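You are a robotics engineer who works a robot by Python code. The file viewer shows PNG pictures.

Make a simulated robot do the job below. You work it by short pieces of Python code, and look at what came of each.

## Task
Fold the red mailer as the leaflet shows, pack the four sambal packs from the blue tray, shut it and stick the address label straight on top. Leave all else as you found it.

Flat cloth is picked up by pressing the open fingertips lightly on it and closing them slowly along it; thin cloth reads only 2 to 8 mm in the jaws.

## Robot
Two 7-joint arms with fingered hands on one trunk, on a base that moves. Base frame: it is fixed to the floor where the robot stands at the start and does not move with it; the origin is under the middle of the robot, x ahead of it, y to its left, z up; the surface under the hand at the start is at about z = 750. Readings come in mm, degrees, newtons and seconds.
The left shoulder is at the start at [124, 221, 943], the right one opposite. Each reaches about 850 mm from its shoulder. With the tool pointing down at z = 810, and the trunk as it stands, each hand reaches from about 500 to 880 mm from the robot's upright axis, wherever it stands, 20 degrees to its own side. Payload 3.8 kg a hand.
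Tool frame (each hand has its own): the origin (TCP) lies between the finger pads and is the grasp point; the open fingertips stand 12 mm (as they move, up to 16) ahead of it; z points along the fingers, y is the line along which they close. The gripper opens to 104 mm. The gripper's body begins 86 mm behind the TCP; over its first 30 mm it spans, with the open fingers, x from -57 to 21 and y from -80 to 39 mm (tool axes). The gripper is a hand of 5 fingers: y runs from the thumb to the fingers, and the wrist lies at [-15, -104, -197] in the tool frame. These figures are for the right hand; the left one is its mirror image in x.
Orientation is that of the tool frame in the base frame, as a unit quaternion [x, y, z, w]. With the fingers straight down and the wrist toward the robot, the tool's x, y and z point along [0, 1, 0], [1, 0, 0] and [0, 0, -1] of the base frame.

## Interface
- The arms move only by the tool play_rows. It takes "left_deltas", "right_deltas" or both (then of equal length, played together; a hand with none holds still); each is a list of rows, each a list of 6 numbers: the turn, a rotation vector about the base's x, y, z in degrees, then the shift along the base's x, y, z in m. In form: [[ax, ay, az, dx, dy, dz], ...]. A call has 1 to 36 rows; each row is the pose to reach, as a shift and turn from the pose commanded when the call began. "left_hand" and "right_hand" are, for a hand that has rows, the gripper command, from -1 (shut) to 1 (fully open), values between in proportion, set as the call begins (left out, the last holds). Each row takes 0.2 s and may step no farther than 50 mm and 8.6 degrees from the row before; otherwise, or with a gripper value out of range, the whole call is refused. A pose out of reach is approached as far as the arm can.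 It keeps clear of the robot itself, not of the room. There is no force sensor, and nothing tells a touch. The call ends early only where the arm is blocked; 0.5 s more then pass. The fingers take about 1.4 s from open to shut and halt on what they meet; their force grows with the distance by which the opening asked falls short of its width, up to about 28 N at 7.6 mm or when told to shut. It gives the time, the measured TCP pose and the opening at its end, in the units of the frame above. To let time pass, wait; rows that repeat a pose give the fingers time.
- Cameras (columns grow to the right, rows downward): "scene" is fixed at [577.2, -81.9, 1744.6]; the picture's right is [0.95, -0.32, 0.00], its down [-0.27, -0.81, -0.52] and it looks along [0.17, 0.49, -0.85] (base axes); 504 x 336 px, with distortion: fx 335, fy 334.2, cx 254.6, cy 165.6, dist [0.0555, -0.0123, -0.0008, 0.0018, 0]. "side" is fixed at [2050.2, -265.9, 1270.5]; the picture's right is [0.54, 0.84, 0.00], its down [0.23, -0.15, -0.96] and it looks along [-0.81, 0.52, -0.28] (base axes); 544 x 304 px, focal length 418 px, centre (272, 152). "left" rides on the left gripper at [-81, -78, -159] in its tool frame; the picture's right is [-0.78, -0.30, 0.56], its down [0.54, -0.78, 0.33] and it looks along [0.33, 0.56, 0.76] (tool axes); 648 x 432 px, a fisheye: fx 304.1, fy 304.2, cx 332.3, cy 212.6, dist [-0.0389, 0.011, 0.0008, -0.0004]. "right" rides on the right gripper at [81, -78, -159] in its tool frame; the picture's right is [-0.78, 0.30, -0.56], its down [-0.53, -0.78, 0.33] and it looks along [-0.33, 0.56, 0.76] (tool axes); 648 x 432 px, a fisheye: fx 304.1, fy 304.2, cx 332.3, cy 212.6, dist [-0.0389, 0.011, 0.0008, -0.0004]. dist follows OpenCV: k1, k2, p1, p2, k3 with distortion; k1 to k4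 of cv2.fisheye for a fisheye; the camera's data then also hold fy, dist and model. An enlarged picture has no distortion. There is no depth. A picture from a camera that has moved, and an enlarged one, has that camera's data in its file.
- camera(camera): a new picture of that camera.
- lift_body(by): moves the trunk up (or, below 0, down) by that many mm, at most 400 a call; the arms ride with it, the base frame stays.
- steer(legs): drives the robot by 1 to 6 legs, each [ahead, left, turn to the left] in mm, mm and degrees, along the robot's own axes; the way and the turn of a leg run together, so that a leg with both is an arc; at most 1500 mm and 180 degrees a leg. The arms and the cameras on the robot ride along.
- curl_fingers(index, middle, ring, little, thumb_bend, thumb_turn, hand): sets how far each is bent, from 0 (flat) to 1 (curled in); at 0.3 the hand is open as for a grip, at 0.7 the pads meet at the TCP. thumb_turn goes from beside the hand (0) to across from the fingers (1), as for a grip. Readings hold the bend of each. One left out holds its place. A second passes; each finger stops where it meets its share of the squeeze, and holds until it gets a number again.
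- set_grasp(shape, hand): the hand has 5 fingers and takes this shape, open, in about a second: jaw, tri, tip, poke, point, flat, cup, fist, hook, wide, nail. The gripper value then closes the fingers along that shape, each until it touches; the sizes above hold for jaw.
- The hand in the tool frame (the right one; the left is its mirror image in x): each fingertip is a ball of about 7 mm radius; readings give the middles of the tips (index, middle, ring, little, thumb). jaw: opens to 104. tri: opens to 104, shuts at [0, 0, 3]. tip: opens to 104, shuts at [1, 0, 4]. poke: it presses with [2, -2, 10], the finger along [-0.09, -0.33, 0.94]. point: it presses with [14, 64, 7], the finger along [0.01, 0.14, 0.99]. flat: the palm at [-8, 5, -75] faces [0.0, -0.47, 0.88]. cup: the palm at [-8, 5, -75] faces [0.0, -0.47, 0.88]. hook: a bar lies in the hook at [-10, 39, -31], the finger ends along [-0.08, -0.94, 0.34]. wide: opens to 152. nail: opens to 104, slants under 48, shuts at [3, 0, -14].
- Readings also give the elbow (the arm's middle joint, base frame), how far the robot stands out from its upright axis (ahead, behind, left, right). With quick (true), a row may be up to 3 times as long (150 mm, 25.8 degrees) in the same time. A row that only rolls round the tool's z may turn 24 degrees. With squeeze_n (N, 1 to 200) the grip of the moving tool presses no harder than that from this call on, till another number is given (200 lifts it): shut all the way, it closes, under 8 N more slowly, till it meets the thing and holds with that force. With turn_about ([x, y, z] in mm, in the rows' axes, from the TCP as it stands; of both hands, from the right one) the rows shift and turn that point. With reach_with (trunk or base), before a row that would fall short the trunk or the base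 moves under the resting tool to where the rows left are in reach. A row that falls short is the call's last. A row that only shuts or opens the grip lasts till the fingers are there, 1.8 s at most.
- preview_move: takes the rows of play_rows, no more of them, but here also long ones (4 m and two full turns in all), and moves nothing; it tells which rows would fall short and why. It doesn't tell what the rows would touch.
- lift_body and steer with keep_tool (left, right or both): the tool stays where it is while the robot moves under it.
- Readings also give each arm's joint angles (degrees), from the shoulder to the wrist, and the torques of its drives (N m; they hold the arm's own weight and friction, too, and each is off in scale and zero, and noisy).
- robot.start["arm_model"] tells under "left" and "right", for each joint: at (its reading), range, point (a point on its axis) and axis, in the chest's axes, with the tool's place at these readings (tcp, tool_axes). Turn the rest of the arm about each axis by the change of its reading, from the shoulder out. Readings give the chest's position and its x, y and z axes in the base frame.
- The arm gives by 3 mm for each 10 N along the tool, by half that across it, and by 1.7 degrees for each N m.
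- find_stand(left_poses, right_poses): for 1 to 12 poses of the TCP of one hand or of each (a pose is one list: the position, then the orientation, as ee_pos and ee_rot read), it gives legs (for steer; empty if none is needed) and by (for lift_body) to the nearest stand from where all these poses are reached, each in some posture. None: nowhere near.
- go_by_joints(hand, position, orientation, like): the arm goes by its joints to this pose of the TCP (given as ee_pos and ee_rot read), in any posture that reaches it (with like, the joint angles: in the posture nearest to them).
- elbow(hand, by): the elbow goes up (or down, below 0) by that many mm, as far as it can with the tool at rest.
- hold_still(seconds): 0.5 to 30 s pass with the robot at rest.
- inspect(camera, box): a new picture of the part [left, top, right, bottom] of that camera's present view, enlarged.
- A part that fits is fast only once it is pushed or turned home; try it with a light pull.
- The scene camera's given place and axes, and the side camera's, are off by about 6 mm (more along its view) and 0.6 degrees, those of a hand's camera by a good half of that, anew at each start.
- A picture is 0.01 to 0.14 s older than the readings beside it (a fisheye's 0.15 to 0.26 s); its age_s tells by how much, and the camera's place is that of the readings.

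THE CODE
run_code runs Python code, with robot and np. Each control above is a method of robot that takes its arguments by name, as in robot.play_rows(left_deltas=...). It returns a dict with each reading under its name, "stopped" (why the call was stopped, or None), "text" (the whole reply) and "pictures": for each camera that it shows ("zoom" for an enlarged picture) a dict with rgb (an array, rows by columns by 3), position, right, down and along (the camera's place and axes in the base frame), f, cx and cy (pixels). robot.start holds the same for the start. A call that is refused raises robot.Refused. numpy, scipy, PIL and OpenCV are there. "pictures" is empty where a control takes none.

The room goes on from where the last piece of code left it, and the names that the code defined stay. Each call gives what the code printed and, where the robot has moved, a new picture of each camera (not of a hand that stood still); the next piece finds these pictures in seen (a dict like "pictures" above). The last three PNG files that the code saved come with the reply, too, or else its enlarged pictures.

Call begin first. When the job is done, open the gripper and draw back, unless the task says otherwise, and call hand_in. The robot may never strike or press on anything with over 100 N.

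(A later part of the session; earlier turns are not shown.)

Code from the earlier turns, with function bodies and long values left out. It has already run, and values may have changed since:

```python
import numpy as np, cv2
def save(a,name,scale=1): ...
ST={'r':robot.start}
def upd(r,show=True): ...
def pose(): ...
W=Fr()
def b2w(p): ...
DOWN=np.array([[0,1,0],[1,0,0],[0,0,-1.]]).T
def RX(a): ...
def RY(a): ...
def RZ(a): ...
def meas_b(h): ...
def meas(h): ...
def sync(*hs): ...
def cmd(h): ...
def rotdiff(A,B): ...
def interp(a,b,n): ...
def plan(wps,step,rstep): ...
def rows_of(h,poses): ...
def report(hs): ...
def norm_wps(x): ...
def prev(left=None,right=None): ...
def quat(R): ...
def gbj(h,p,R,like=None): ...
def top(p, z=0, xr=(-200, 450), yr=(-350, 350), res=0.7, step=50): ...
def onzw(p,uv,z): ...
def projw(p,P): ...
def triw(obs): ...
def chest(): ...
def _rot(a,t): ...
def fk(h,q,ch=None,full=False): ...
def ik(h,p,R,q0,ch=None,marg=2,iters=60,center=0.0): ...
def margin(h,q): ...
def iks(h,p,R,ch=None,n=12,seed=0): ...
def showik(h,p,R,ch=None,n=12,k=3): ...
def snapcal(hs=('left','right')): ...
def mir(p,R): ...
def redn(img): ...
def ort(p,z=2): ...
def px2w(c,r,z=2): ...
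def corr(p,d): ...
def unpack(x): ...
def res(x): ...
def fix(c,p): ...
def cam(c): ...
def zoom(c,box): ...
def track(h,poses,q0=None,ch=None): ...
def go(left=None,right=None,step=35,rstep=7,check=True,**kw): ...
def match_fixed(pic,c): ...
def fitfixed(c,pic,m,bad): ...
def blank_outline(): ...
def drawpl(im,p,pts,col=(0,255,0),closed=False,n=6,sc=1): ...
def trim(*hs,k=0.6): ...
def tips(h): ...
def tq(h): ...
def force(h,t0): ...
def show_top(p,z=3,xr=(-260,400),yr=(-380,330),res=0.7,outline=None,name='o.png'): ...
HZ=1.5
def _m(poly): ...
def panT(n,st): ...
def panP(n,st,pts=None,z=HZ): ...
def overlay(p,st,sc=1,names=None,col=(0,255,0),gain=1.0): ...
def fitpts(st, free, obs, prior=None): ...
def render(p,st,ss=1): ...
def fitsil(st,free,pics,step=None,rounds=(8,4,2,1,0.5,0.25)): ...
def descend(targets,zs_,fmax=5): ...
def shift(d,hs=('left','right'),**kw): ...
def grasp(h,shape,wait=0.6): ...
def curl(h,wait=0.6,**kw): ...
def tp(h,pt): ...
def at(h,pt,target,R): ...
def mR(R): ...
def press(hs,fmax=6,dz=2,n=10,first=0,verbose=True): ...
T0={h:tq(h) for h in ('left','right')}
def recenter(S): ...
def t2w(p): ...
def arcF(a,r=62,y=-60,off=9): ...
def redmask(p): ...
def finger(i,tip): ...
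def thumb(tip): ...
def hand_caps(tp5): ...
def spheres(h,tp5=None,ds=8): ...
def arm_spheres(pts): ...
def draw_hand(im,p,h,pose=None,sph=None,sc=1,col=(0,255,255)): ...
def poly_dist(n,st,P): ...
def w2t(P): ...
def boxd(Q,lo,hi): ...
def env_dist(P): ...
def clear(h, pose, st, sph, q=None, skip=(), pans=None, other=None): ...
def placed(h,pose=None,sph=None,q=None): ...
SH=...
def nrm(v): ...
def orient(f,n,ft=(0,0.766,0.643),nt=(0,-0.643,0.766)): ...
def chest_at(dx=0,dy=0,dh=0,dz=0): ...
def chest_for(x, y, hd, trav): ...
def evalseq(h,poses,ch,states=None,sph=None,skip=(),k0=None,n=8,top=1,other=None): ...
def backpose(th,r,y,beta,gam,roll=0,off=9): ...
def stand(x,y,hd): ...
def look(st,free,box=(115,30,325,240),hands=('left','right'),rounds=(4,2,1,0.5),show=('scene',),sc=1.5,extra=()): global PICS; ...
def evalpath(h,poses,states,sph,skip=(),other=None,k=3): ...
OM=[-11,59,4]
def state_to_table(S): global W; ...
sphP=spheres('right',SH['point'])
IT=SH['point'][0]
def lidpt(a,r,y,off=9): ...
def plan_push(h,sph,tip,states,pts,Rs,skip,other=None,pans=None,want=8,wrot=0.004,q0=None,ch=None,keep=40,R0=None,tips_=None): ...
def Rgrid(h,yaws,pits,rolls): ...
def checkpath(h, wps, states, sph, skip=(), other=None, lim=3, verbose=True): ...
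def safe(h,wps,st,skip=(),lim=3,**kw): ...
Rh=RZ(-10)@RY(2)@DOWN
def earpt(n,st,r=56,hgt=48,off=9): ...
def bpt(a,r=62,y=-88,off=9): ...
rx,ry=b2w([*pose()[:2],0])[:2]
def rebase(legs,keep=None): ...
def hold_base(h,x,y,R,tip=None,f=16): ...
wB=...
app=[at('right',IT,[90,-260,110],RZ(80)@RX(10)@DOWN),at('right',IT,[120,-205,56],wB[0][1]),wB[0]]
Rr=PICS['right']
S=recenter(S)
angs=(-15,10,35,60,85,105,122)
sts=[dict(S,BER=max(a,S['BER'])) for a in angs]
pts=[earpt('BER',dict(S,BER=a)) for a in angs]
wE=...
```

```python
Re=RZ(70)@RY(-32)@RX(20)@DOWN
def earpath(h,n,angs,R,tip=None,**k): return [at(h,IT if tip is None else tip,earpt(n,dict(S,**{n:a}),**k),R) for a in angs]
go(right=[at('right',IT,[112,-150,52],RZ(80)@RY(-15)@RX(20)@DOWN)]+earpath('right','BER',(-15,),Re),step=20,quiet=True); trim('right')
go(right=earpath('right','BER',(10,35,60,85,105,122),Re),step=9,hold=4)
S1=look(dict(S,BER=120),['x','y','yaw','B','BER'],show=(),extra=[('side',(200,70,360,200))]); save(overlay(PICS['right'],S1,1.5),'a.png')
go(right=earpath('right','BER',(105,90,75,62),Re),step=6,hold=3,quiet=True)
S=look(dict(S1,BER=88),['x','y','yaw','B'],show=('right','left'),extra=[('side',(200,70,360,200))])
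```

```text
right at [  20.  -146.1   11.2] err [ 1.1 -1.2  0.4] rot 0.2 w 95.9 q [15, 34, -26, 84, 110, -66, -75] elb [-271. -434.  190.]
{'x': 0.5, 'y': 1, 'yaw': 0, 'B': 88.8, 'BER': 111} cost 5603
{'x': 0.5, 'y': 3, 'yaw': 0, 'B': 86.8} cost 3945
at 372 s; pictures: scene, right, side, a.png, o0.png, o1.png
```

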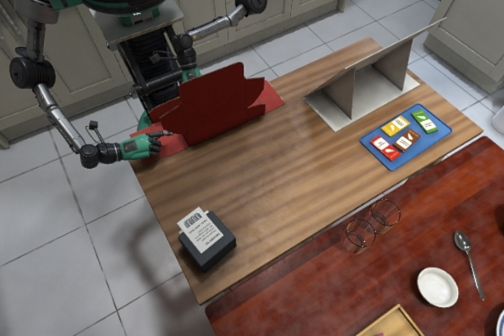

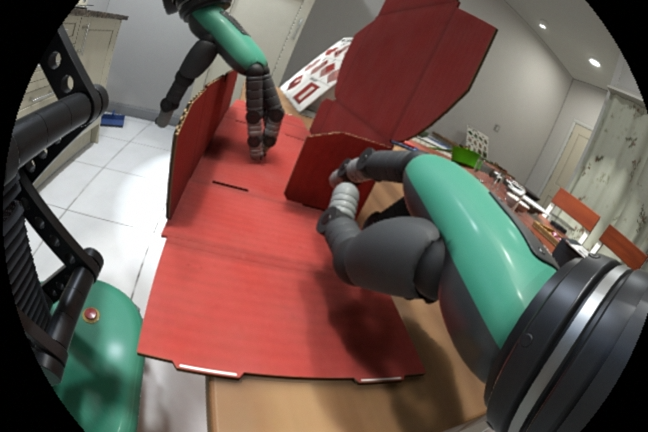

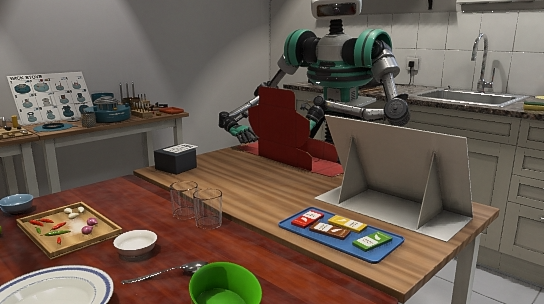

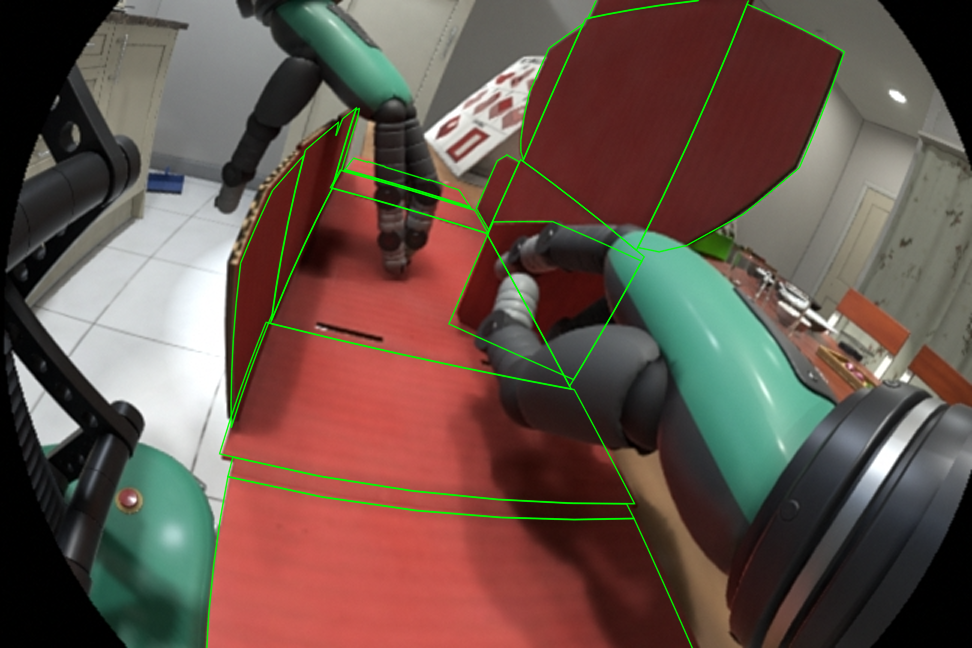

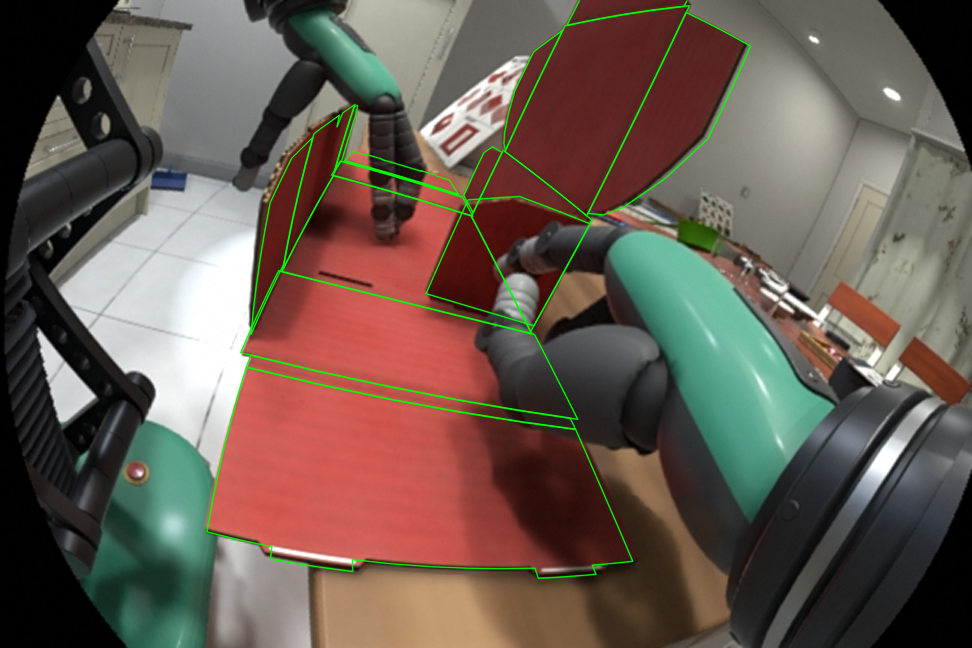

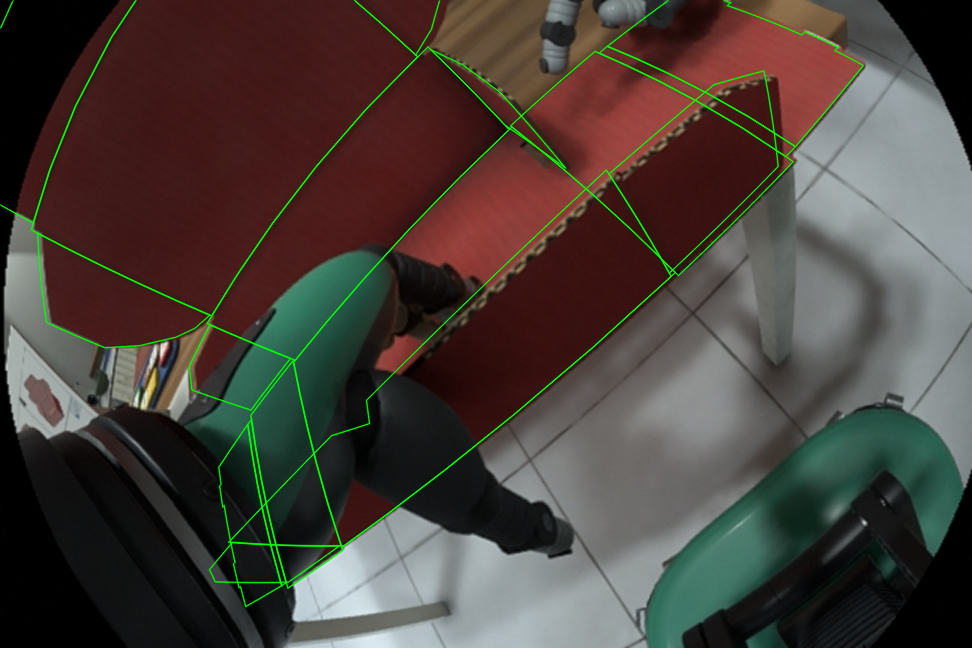

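```python
S=recenter(S)
z=zoom('left',[270,10,540,190]); save(overlay(z,dict(S,F=86.5),1.5,gain=1.5),'a.png')
angs=(-15,10,35,60,85,105,122)
S['F']=86.5
sts=[dict(S,FER=max(a,0)) for a in angs]; pts=[earpt('FER',dict(S,FER=a)) for a in angs]
wE,qs=plan_push('right',sphP,IT,sts,pts,Rgrid('right',(45,60,75,90,105),(-30,-15,0,15),(-20,0,20)),[(['i2'],['FER'])],other=placed('left'),keep=25)
```

```text
0 (90, -30, -20) [-103. -167.   48.] [ -29.   30.    8.  116.  101.  -63. -108.] [(17.5, 'i1', 'FER'), (40.5, 't1', 'IR')]
   1 (90, -30, -20) [ -79. -172.   49.] [ -24.   32.    7.  113.  102.  -64. -106.] [(4.8, 'i1', 'FER'), (26.5, 't1', 'IR')]
   2 (90, -30, -20) [ -55. -167.   51.] [ -19.   33.    3.  110.  101.  -63. -104.] [(7.6, 'i1', 'FER'), (24.1, 't1', 'IR')]
   3 (90, -30, -20) [ -36. -151.   52.] [ -14.   34.   -1.  108.  100.  -60. -102.] [(9.0, 'i1', 'FER'), (25.3, 't1', 'IR')]
   4 (90, -30, -20) [ -25. -129.   53.] [ -10.   34.   -6.  108.   99.  -57. -100.] [(8.7, 'i1', 'FER'), (25.4, 'i2', 'BER')]
   5 (90, -30, -20) [ -23. -110.   53.] [ -9.  34. -10. 109.  97. -54. -98.] [(7.3, 'i1', 'FER'), (23.2, 'i2', 'BER')]
   6 (90, -30, -20) [-27. -93.  53.] [ -8.  35. -13. 110.  96. -51. -96.] [(5.4, 'i1', 'FER'), (25.8, 't1', 'SR')]
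at 374 s; pictures: a.png
```

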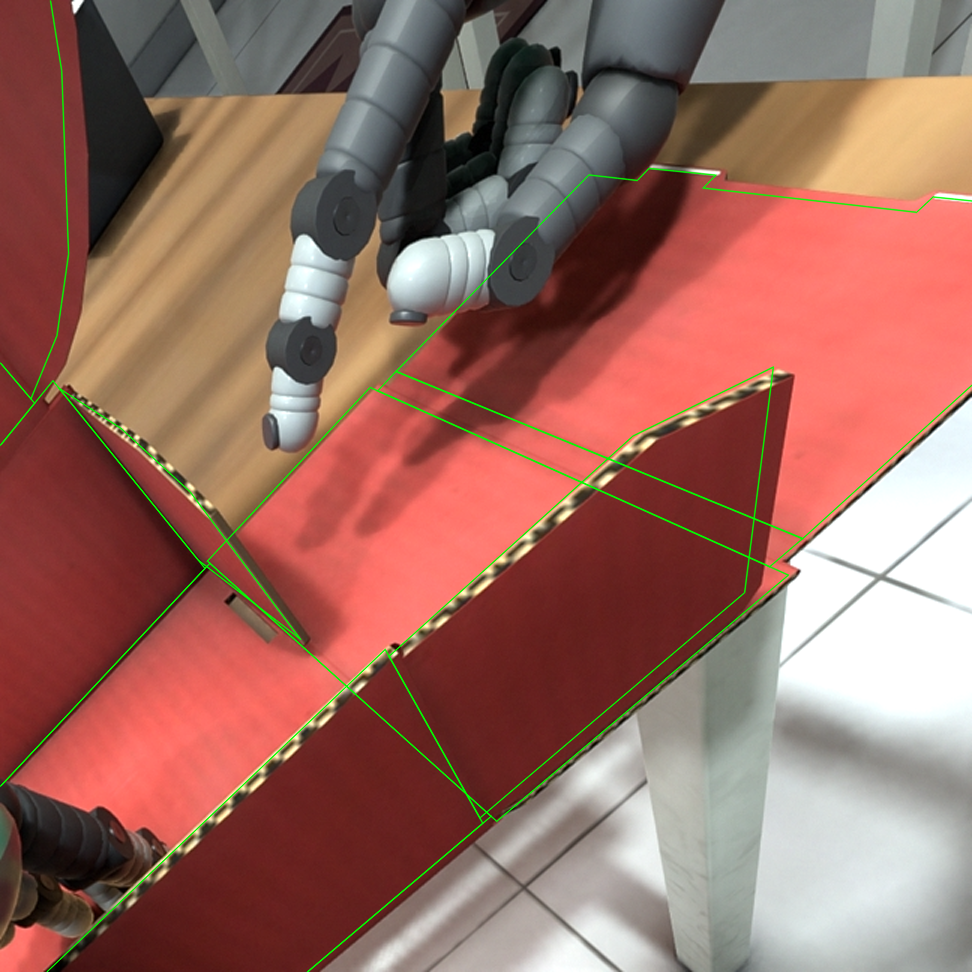

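```python
Rf=RZ(85)@RY(-25)@RX(-12)@DOWN
w=[at('right',IT,[20,-215,60],Re),at('right',IT,[-50,-225,62],RZ(78)@RY(-28)@DOWN),at('right',IT,[-105,-215,52],Rf)]+earpath('right','FER',(-15,),Rf)
safe('right',w,S,step=20,quiet=True); trim('right')
w=earpath('right','FER',(10,35,60,85,105,123),Rf)
checkpath('right',w,[dict(S,FER=a) for a in (10,35,60,85,105,123)],sphP,[(['i2'],['FER'])],other=placed('left'))
go(right=w,step=9,hold=4)
go(right=earpath('right','FER',(105,90,75,62),Rf),step=6,hold=3,quiet=True)
S=look(dict(S,FER=88),['x','y','yaw','B'],show=('right',),extra=[('side',(200,70,360,200))])
z=zoom('left',[270,10,540,190]); save(overlay(z,S,1.5,gain=1.5),'a.png')
```

```text
right path [(25.3, 't1', 'IR'), (35.5, 't1', 'IR'), (24.0, 'i2', 'FER'), (13.5, 'i2', 'FER')] q [-29.  31.   8. 120.  93. -64. -94.]
right path [(3.0, 'i1', 'FER'), (4.2, 'i1', 'FER'), (6.3, 'i1', 'FER'), (7.2, 'i1', 'FER'), (6.6, 'i1', 'FER'), (5.1, 'i1', 'FER')] q [ -5.  39. -16. 113.  89. -51. -80.]
right at [ -19.  -151.5   28.5] err [-0.5 -0.4  0.4] rot 0.3 w 95.9 q [-4, 44, -20, 113, 92, -46, -80] elb [-347. -482.  208.]
{'x': 1, 'y': -1, 'yaw': 0.3, 'B': 86.8} cost 4131
at 388 s; pictures: scene, right, side, o0.png, a.png
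```

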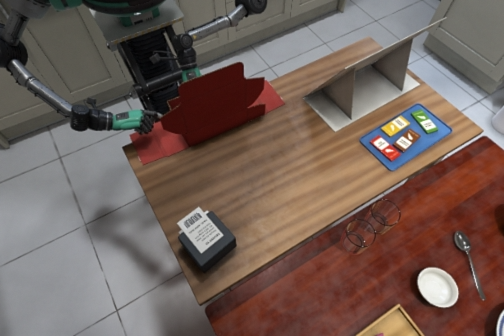

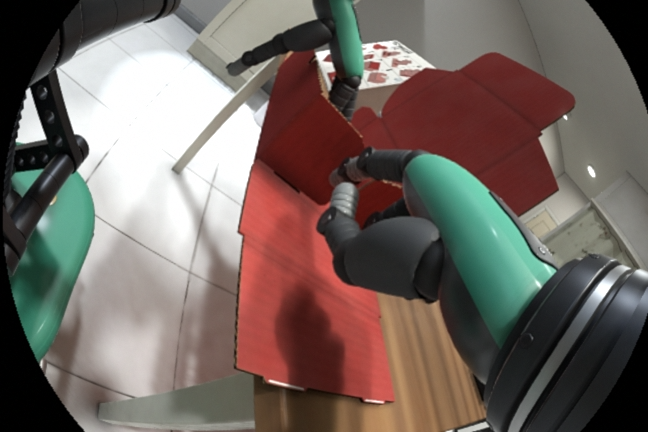

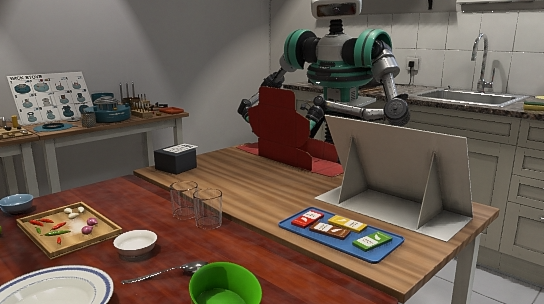

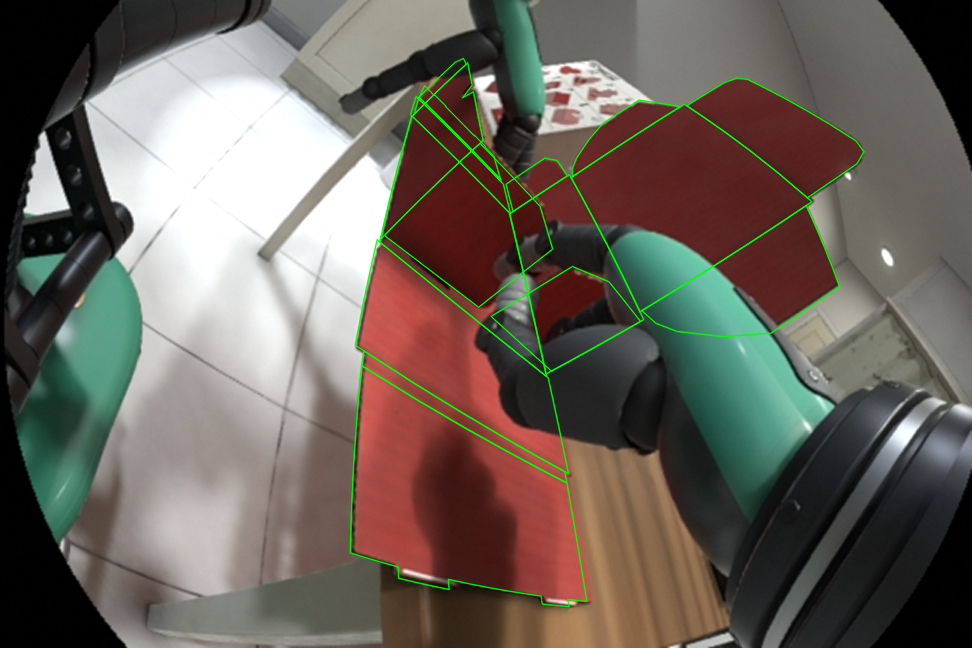

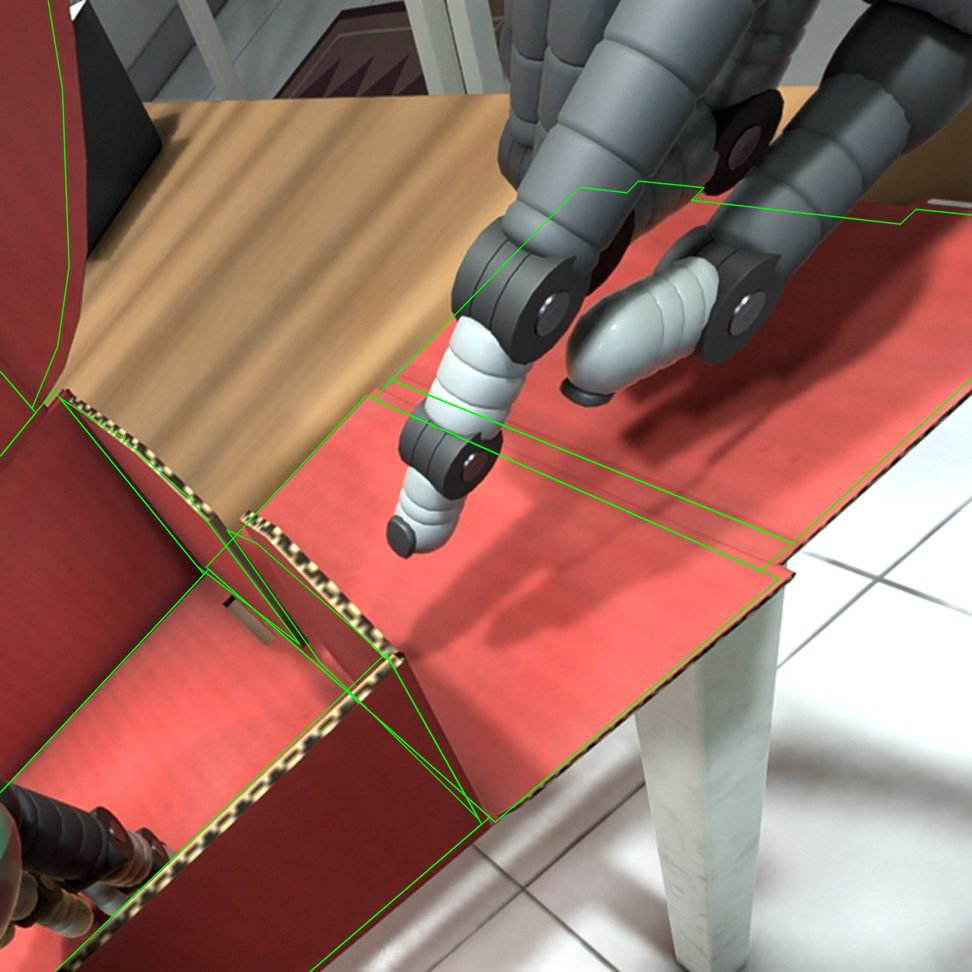

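```python
S['FER']=85; S=recenter(S)
safe('right',[at('right',IT,[-30,-210,80],Rf),([-90,-260,170],RZ(45)@RY(-5)@DOWN)],S,step=25,quiet=True); trim('right')
safe('left',[at('left',OM,[-18,-20,60],Rh),at('left',OM,[-18,20,125],Rh),([-80,190,150],RZ(-45)@RY(0)@DOWN)],S,skip=[(['m2','i2','r2','m1','i1'],['base','table'])],step=25); trim('left')
grasp('left','point',0); grasp('right','jaw',1.2)
def base_clear(dx,dy):
    for h in ('left','right'):
        p,R=meas(h); sp=spheres(h); q=ST['r'][h+'_joint angles']; pts=fk(h,q,None,True)[2]
        print(h,min(clear(h,(p+np.array([dx,dy,0])*t,R),S,sp,q=(pts+np.array([dx,dy,0])*t,))[0] for t in np.linspace(0,1,8)))
base_clear(-25,100)
```

```text
right path [(31.8, 'i2', 'FER'), (-99.0, 'IK 3', '')] q [-16.  33.  21. 144.  68. -86. -21.]
Traceback (most recent call last):
  File "code86", line 3, in <module>
    safe('right',[at('right',IT,[-30,-210,80],Rf),([-90,-260,170],RZ(45)@RY(-5)@DOWN)],S,step=25,quiet=True); trim('right')
    ~~~~^^^^^^^^^^^^^^^^^^^^^^^^^^^^^^^^^^^^^^^^^^^^^^^^^^^^^^^^^^^^^^^^^^^^^^^^^^^^^^^^^^^^^^^^^^^^^^^^^^^^
RuntimeError: path not clear
at 388 s; pictures: none, as the robot has not moved
```

```python
safe('right',[at('right',IT,[-25,-190,80],Rf),at('right',IT,[-15,-170,140],RZ(65)@RY(-5)@DOWN)],S,step=25,quiet=True); trim('right')
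safe('left',[at('left',OM,[-18,-20,60],Rh),at('left',OM,[-15,10,120],Rh)],S,skip=[(['m2','i2','r2','m1','i1'],['base','table'])],step=25); trim('left')
rebase([[-30,90,0]],'both'); report(['left','right'])
safe('left',[([-30,200,150],RZ(-55)@RY(0)@DOWN)],S,step=25); trim('left')
grasp('left','point',0); grasp('right','jaw',1.2)
```

```text
right path [(29.7, 'i2', 'FER'), (58.3, 'i2', 'FER')] q [ -1.  65.  -7. 132.  80. -58. -28.]
left path [(15.5, 't0', 'F'), (-99.0, 'IK 4', '')] q [ 28.  41. -56. 144.  14. -97.  57.]
Traceback (most recent call last):
  File "code87", line 3, in <module>
    safe('left',[at('left',OM,[-18,-20,60],Rh),at('left',OM,[-15,10,120],Rh)],S,skip=[(['m2','i2','r2','m1','i1'],['base','table'])],step=25); trim('left')
    ~~~~^^^^^^^^^^^^^^^^^^^^^^^^^^^^^^^^^^^^^^^^^^^^^^^^^^^^^^^^^^^^^^^^^^^^^^^^^^^^^^^^^^^^^^^^^^^^^^^^^^^^^^^^^^^^^^^^^^^^^^^^^^^^^^^^^^^^^
RuntimeError: path not clear
at 392 s; pictures: scene, right, side
```

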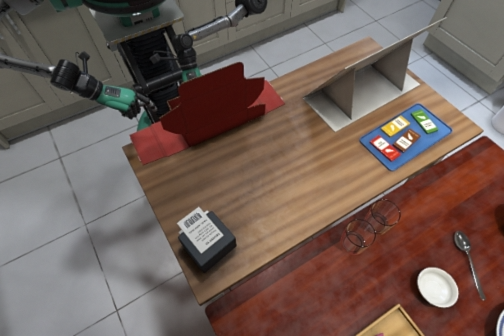

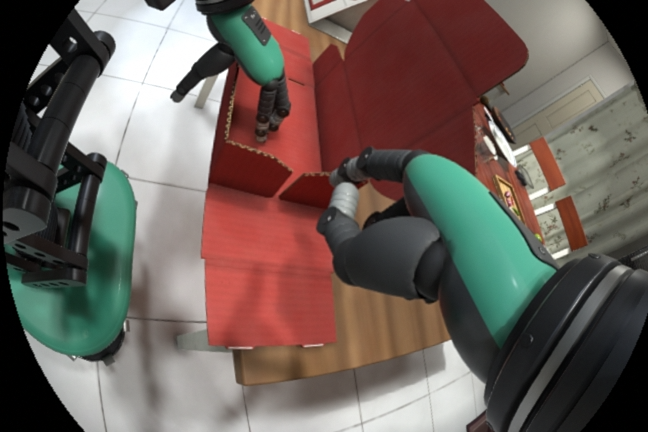

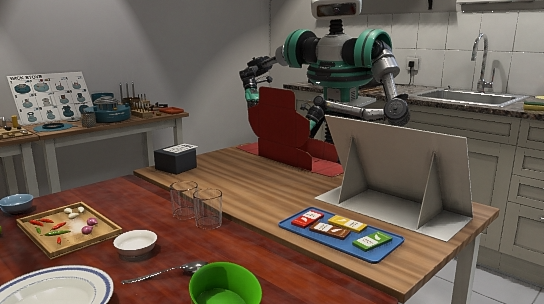

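```python
safe('left',[at('left',OM,[-18,-20,45],Rh)],S,skip=[(['m2','i2','r2','m1','i1'],['base','table'])],step=25,quiet=True)
rebase([[-45,100,0]],'both'); report(['left','right'])
safe('left',[at('left',OM,[-15,10,120],Rh),([-30,190,150],RZ(-55)@RY(0)@DOWN)],S,step=25); trim('left')
grasp('left','point',0); grasp('right','jaw',1.2)
```

```text
left path [(15.4, 't0', 'F')] q [ 21.  37. -63. 134.   1. -87.  59.]
robot at [-439.5   33.6] hd 1.6
left at [-78.9 -21.6  46.6] err [0. 0. 0.] rot 0.0 w 97.1 q [36, 18, -72, 115, 4, -90, 63] elb [-258.  325.  184.]
right at [ -28.7 -234.7  133.1] err [0. 0. 0.] rot 0.0 w 95.9 q [-5, 73, 1, 115, 102, -57, -49] elb [-375. -466.  341.]
left path [(37.3, 't0', 'F'), (36.9, 'l2', 'WL')] q [ 49.  67. -55. 125.  75. -55.  -6.]
left at [-29.  187.3 151.1] err [ 1.  -2.7  1.1] rot 0.2 w 97.1 q [38, 62, -42, 125, 72, -62, -7] elb [-313.  508.  314.]
left point [[-13.5, 63.4, -1.0], [8.9, -7.5, -52.1], [24.9, -9.7, -57.5], [37.3, -11.6, -60.0], [-19.8, 32.6, -27.3]] [0.28, 0.96, 0.97, 0.96, 0.95, 0.57]
right jaw [[5.1, 59.5, 3.0], [-10.7, 59.4, 4.7], [-28.1, 60.5, 0.1], [-43.1, 54.5, -18.1], [0.0, -59.4, 1.0]] [0.3, 0.3, 0.3, 0.32, 0.35, 0.98]
at 406 s; pictures: scene, left, side
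```

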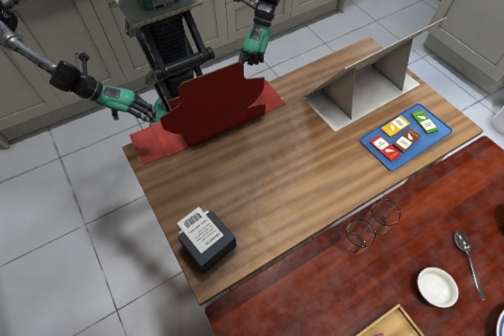

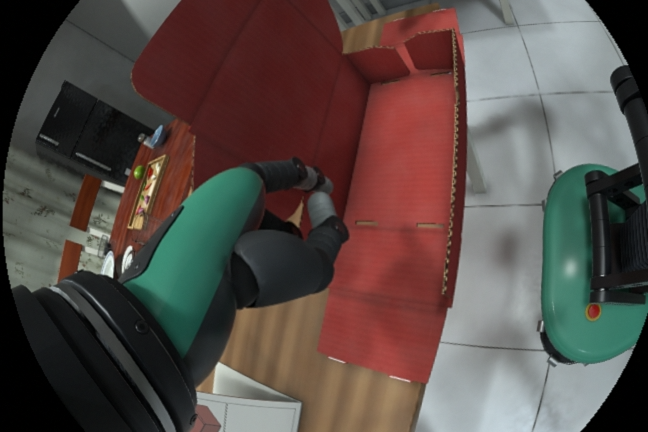

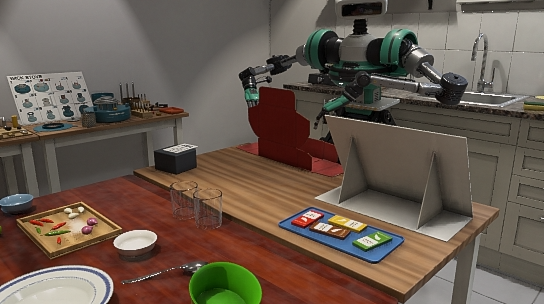

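```python
upd(robot.hold_still(seconds=0.8))
S=look(S,['x','y','yaw','B'],show=(),extra=[('side',(200,70,360,200))]); S=recenter(S)
RhR=mR(Rh)
safe('right',[at('right',OM,[-15,-110,135],RZ(35)@DOWN),at('right',OM,[-15,5,120],RhR),at('right',OM,[-18,15,50],RhR)],S,step=25,quiet=True)
hold_base('right',-18,20,RhR)
sphPL=spheres('left',SH['point'])
angs=(-15,10,35,60,85,105,122)
sts=[dict(S,BEL=max(a,0)) for a in angs]; pts=[earpt('BEL',dict(S,BEL=a)) for a in angs]
wE,qs=plan_push('left',sphPL,IT,sts,pts,Rgrid('left',(55,62,70,80),(-32,-20,-10),(0,10,20)),[(['i2'],['BEL'])],other=placed('right'),keep=20)
```

```text
{'x': -1, 'y': -0.5, 'yaw': -0.6, 'B': 87.3} cost 3449
right path [(44.0, 'l2', 'WR'), (54.7, 'm2', 'FER'), (35.7, 't0', 'F')] q [ 34.  35. -67. 127.   8. -88.  65.]
right cmd z 3.0 meas 14.4 tips z [11.9 12.1 15.  33.6 12.8] f [-3.1 -2.2 20.5]
   0 (62, -10, 20) [102. 167.  48.] [ 46.  31. -36.  57.  96. -76. -61.] [(9.7, 't2', 'BEL'), (21.4, 'wrist', 'stand')]
   1 (70, -10, 20) [ 78. 172.  49.] [ 49.  31. -39.  54.  98. -82. -67.] [(5.4, 'i1', 'BEL'), (21.7, 'wrist', 'stand')]
   2 (70, -20, 20) [ 54. 167.  51.] [ 40.  32. -31.  58. 103. -81. -74.] [(7.5, 'i1', 'BEL'), (31.3, 'wrist', 'stand')]
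   3 (70, -32, 20) [ 35. 151.  52.] [ 33.  28. -24.  56. 108. -83. -84.] [(10.3, 'i1', 'BEL'), (25.8, 't1', 'IL')]
   4 (70, -32, 20) [ 24. 129.  52.] [ 30.  29. -24.  63. 108. -80. -81.] [(10.4, 'i1', 'BEL'), (26.3, 't1', 'SL')]
   5 (70, -32, 20) [ 22. 110.  52.] [ 29.  28. -25.  65. 108. -78. -80.] [(9.1, 'i1', 'BEL'), (26.3, 't1', 'SL')]
   6 (70, -32, 20) [27. 93. 52.] [ 30.  26. -26.  65. 107. -76. -79.] [(7.1, 'i1', 'BEL'), (21.3, 'r0', 'WL')]
at 420 s; pictures: scene, right, side, 457_zoom.png, 460_zoom.png
```

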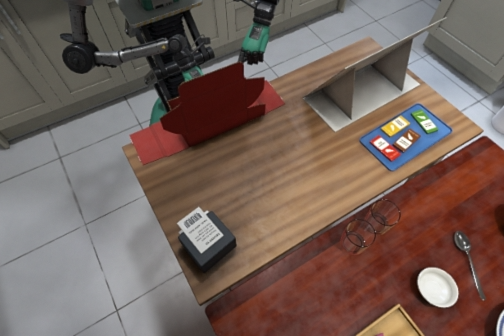

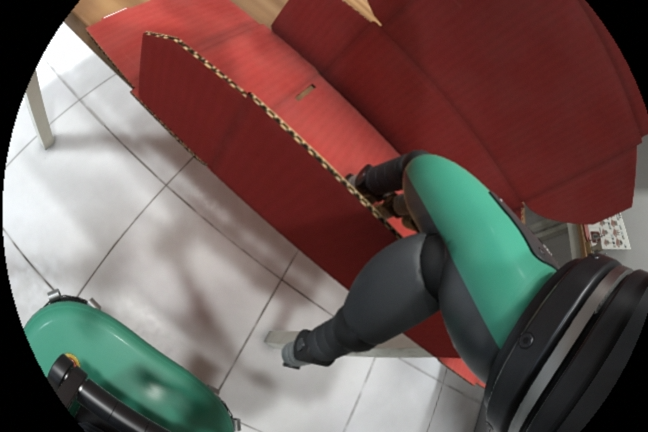

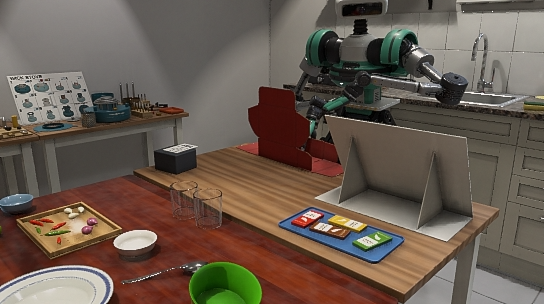

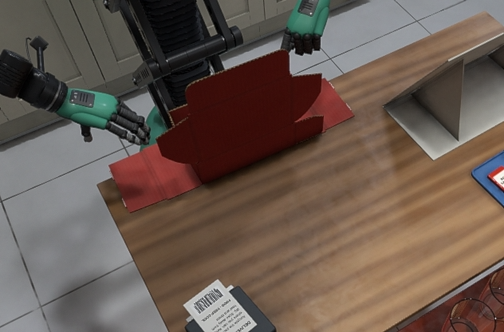

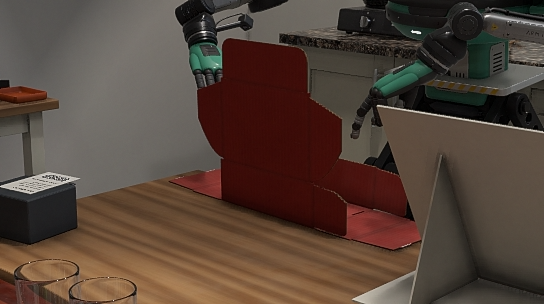

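```python
a=zoom('scene',[290,5,460,140]); b=zoom('side',[300,100,490,250])
def dstand(p):
    im=cv2.resize(np.ascontiguousarray(p['rgb']),None,fx=1.6,fy=1.6)
    drawpl(im,p,t2w([[-72,303,0],[86.4,303,278],[86.4,735,278],[-72,735,0]]),closed=True,sc=1.6)
    drawpl(im,p,t2w([[-72,303,3],[120,303,3],[120,735,3],[-72,735,3]]),(0,255,255),closed=True,sc=1.6)
    return im
save(dstand(a),'a.png'); save(dstand(b),'b.png')
```

```text
at 422 s; pictures: a.png, b.png
```

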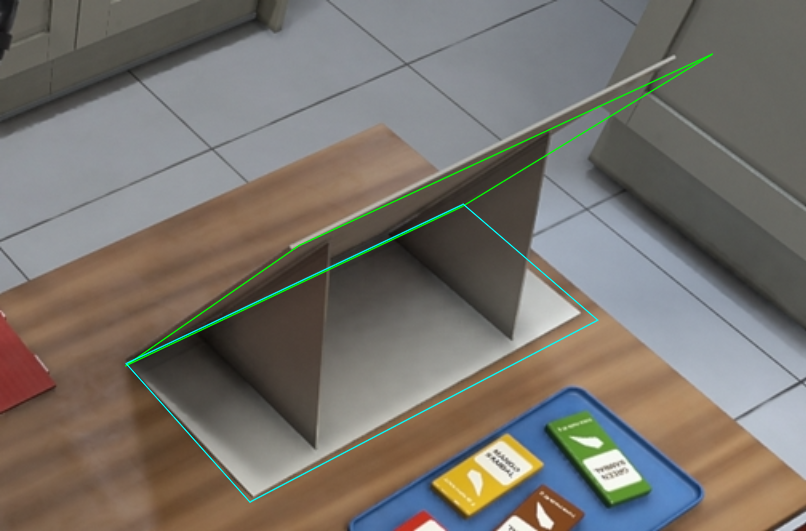

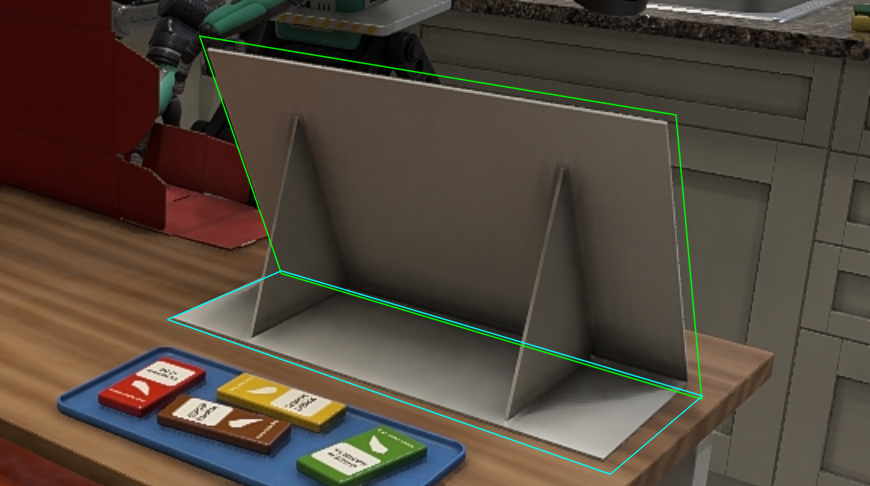

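```python
Ra_=wE[0][1]; ReL=wE[-1][1]
safe('left',[at('left',IT,[40,215,90],Ra_),at('left',IT,[98,208,52],Ra_),wE[0]],S,lim=8,step=18,quiet=True); trim('left')
checkpath('left',wE[1:],sts[1:],sphPL,[(['i2'],['BEL'])],other=placed('right'))
go(left=wE[1:],step=9,hold=4)
go(left=earpath('left','BEL',(105,90,75,62),ReL),step=6,hold=3,quiet=True)
S=look(dict(S,BEL=88),['x','y','yaw','B'],show=('left',),extra=[('side',(200,70,360,200))])
z=zoom('right',[110,0,380,180]); save(overlay(z,S,1.5,gain=1.2),'a.png')
```

```text
left path [(44.7, 'i2', 'BEL'), (12.2, 'palm', 'stand'), (9.2, 't2', 'BEL')] q [ 45.  30. -32.  57.  92. -78. -61.]
left path [(5.4, 'i1', 'BEL'), (6.1, 'i1', 'BEL'), (8.5, 'i1', 'BEL'), (10.4, 'i1', 'BEL'), (9.1, 'i1', 'BEL'), (7.1, 'i1', 'BEL')] q [ 28.  23. -20.  65. 101. -79. -78.]
left at [ 21.3 143.6  13. ] err [-0.6 -1.3 -0.9] rot 0.3 w 95.9 q [33, 31, -36, 65, 116, -71, -81] elb [-273.  391.  208.]
{'x': 0.5, 'y': -1.5, 'yaw': -0.1, 'B': 85.3} cost 3281
at 438 s; pictures: scene, left, side, o0.png, a.png
```

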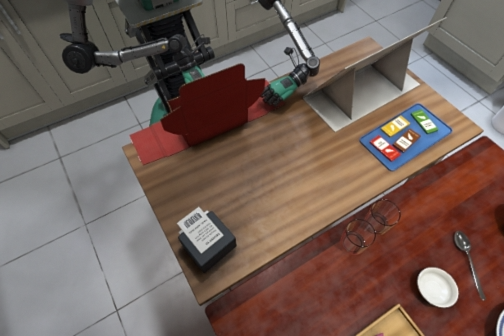

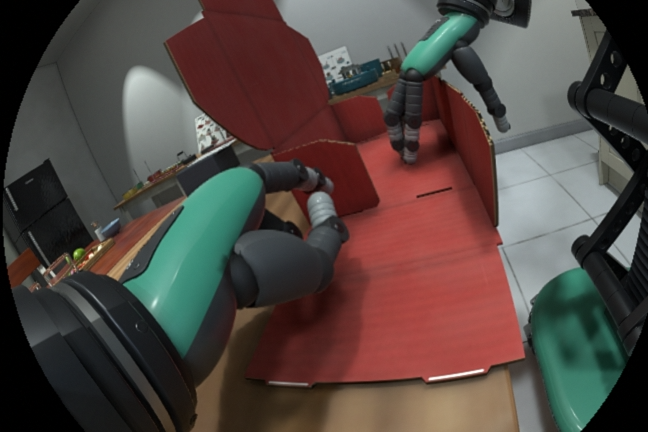

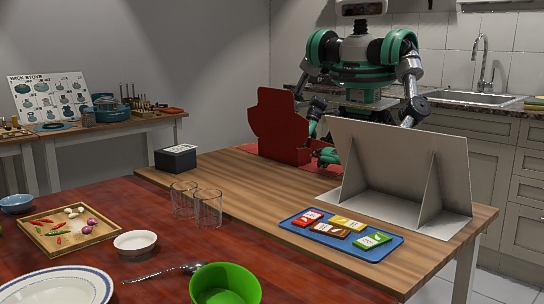

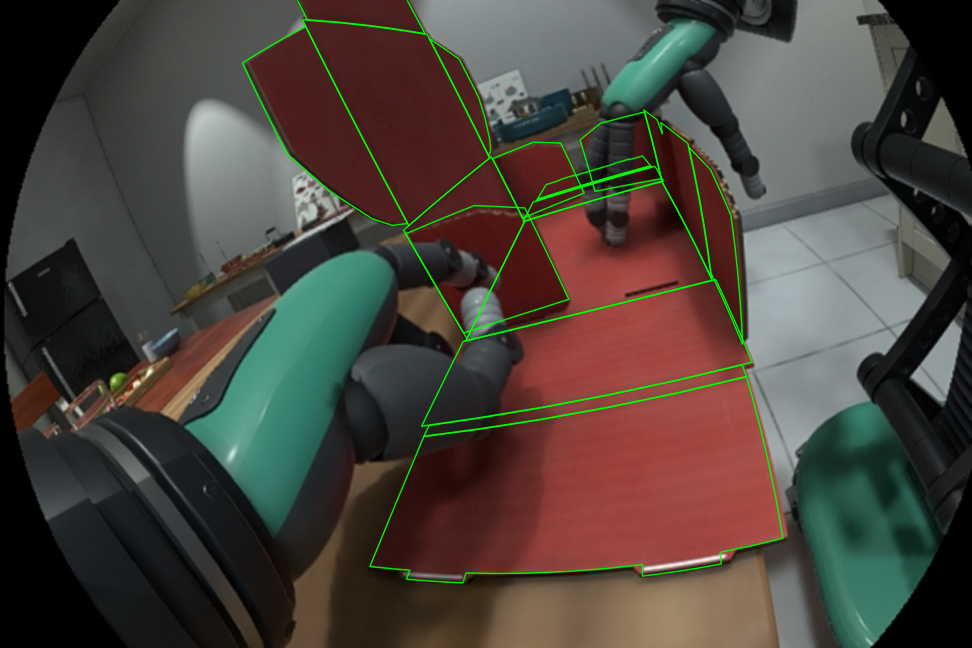

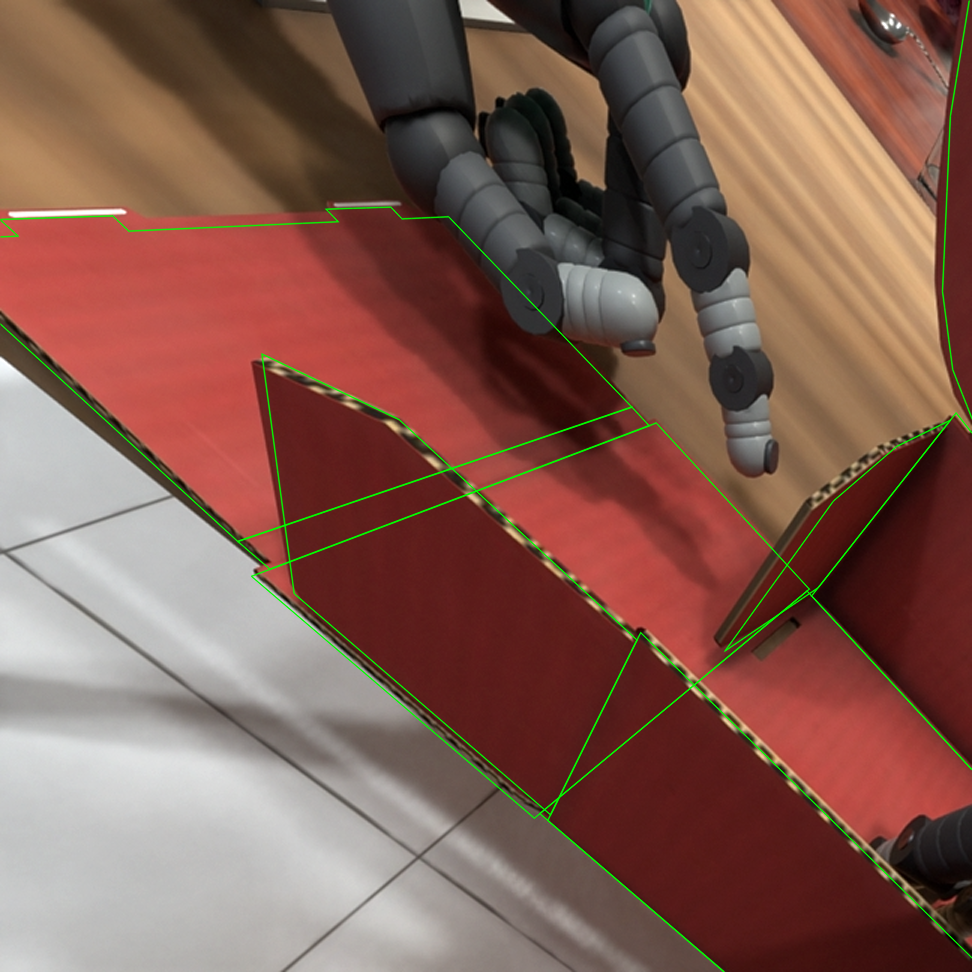

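```python
S=fitpts(S,['BEL'],[(z,'BEL',(139,187),(809/1.5,503/1.5)),(z,'BEL',(81,187),(719/1.5,642/1.5))]); S=recenter(S)
go(left=earpath('left','BEL',(85,105,118,127),ReL),step=9,hold=4,quiet=True)
go(left=earpath('left','BEL',(105,90,75,62),ReL),step=6,hold=2,quiet=True); S['BEL']=87
RfL=mR(Rf)
w=[at('left',IT,[20,215,60],ReL),at('left',IT,[-50,225,62],mR(RZ(78)@RY(-28)@DOWN)),at('left',IT,[-105,215,52],RfL)]+earpath('left','FEL',(-15,),RfL)
safe('left',w,S,step=20,quiet=True); trim('left')
w=earpath('left','FEL',(10,35,60,85,105,126),RfL)
checkpath('left',w,[dict(S,FEL=a) for a in (10,35,60,85,105,126)],sphPL,[(['i2'],['FEL'])],other=placed('right'))
go(left=w,step=9,hold=4)
go(left=earpath('left','FEL',(105,90,75,62),RfL),step=6,hold=3,quiet=True)
S=look(dict(S,FEL=87),['x','y','yaw','B'],show=(),extra=[('side',(200,70,360,200))])
z=zoom('right',[110,0,380,180]); save(overlay(z,S,1.5,gain=1.2),'a.png')
```

```text
{'BEL': 85.6} res 10.4
left path [(30.4, 't1', 'IL'), (37.3, 't1', 'IL'), (23.2, 'i2', 'FEL'), (12.9, 'i2', 'FEL')] q [-12.  37.   1. 107.  97. -68. -94.]
left path [(3.0, 'i1', 'FEL'), (4.2, 'i1', 'FEL'), (6.3, 'i1', 'FEL'), (7.2, 'i1', 'FEL'), (6.6, 'i1', 'FEL'), (4.8, 'i1', 'FEL')] q [  9.  35. -19.  99.  92. -60. -85.]
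left at [-18.1 148.2  27.8] err [ 1.7 -0.2 -0.2] rot 0.2 w 0.0 q [16, 46, -33, 99, 104, -49, -86] elb [-354.  453.  220.]
{'x': -0.5, 'y': 0, 'yaw': -0.4, 'B': 82.8} cost 3559
at 460 s; pictures: scene, left, side, a.png
```

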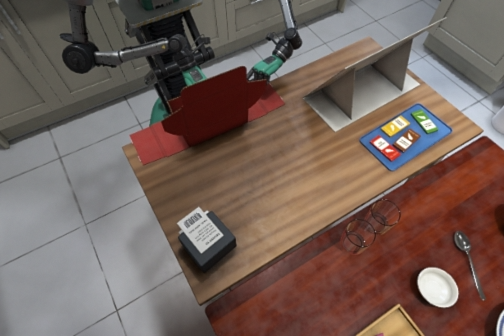

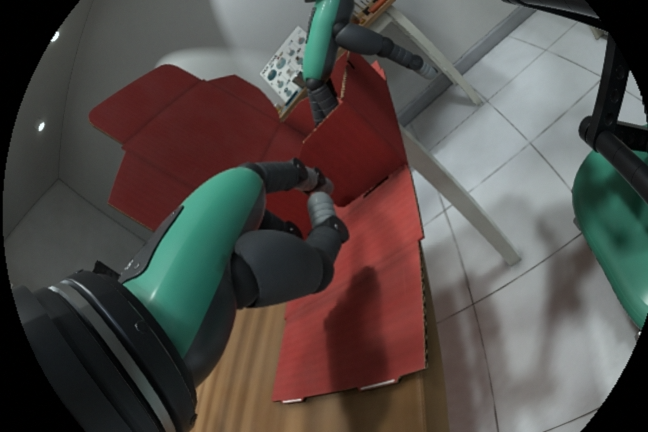

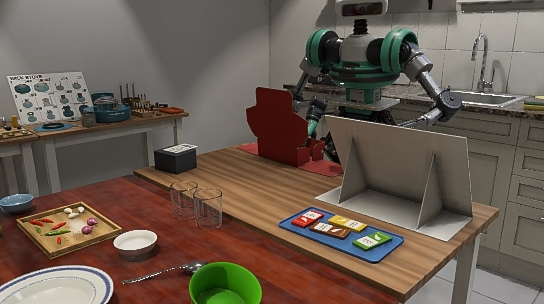

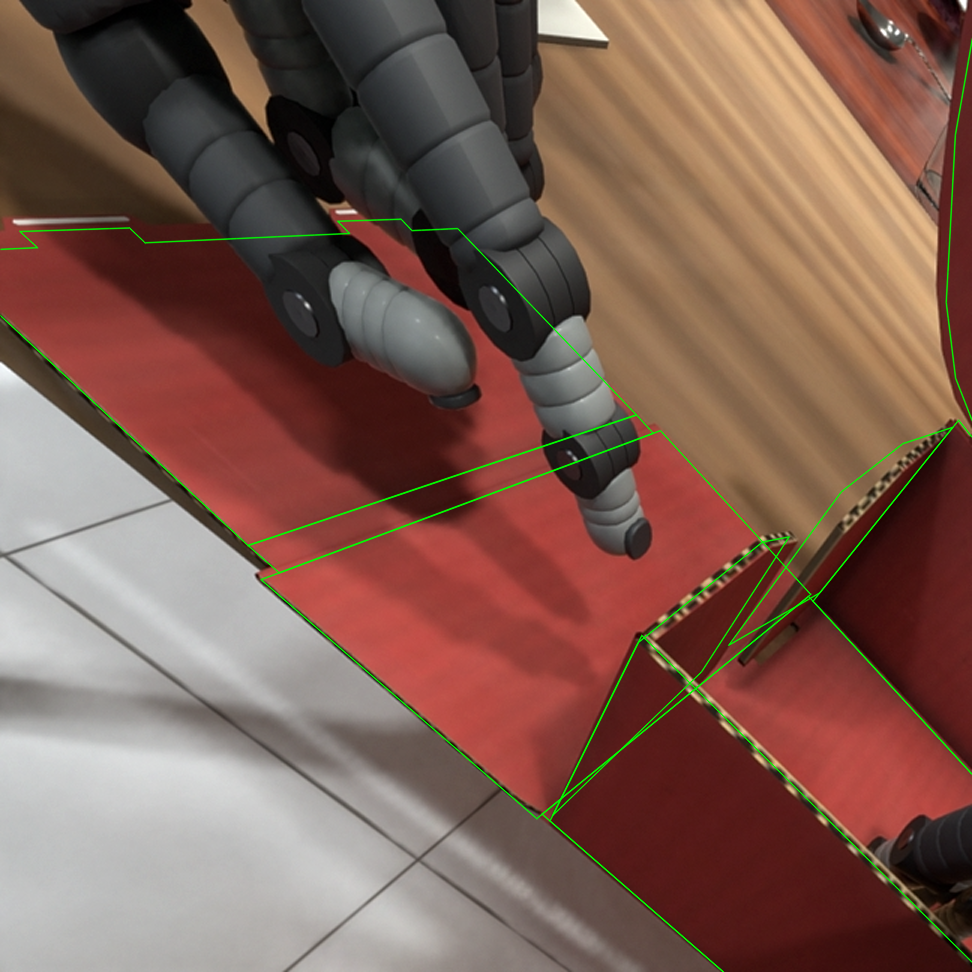

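```python
S=recenter(S)
safe('left',[at('left',IT,[-25,190,80],RfL),at('left',IT,[20,200,120],mR(RZ(80)@RY(5)@DOWN))],S,step=25,quiet=True); trim('left')
L=cam('left'); q=projw(L,[[-80,120,80],[80,120,80],[-80,120,0],[80,120,0],[0,60,0]]); 
def zoomon(c,P,mg=15):
    q=projw(cam(c),P); H,Wd={'scene':(336,504),'side':(304,544)}.get(c,(432,648))
    return zoom(c,[max(0,q[:,0].min()-mg),max(0,q[:,1].min()-mg),min(Wd,q[:,0].max()+mg),min(H,q[:,1].max()+mg)])
boxL=[[-85,125,85],[90,125,85],[-85,125,0],[90,125,0],[-80,80,80],[90,80,80]]
zl=zoomon('left',boxL); save(overlay(zl,dict(S,BEL=95),1.5,gain=1.5),'a.png')
zd=zoom('side',[225,120,335,190]); save(overlay(zd,dict(S,BEL=95),2,gain=1.5),'b.png')
zs=zoom('scene',[190,60,300,150]); save(overlay(zs,dict(S,BEL=95),2,gain=1.5),'c.png')
```

```text
left path [(32.4, 'i2', 'FEL'), (55.7, 'r0', 'WL')] q [ 45.  51. -39.  96.  87. -80. -54.]
at 466 s; pictures: scene, left, side, a.png, b.png, c.png
```

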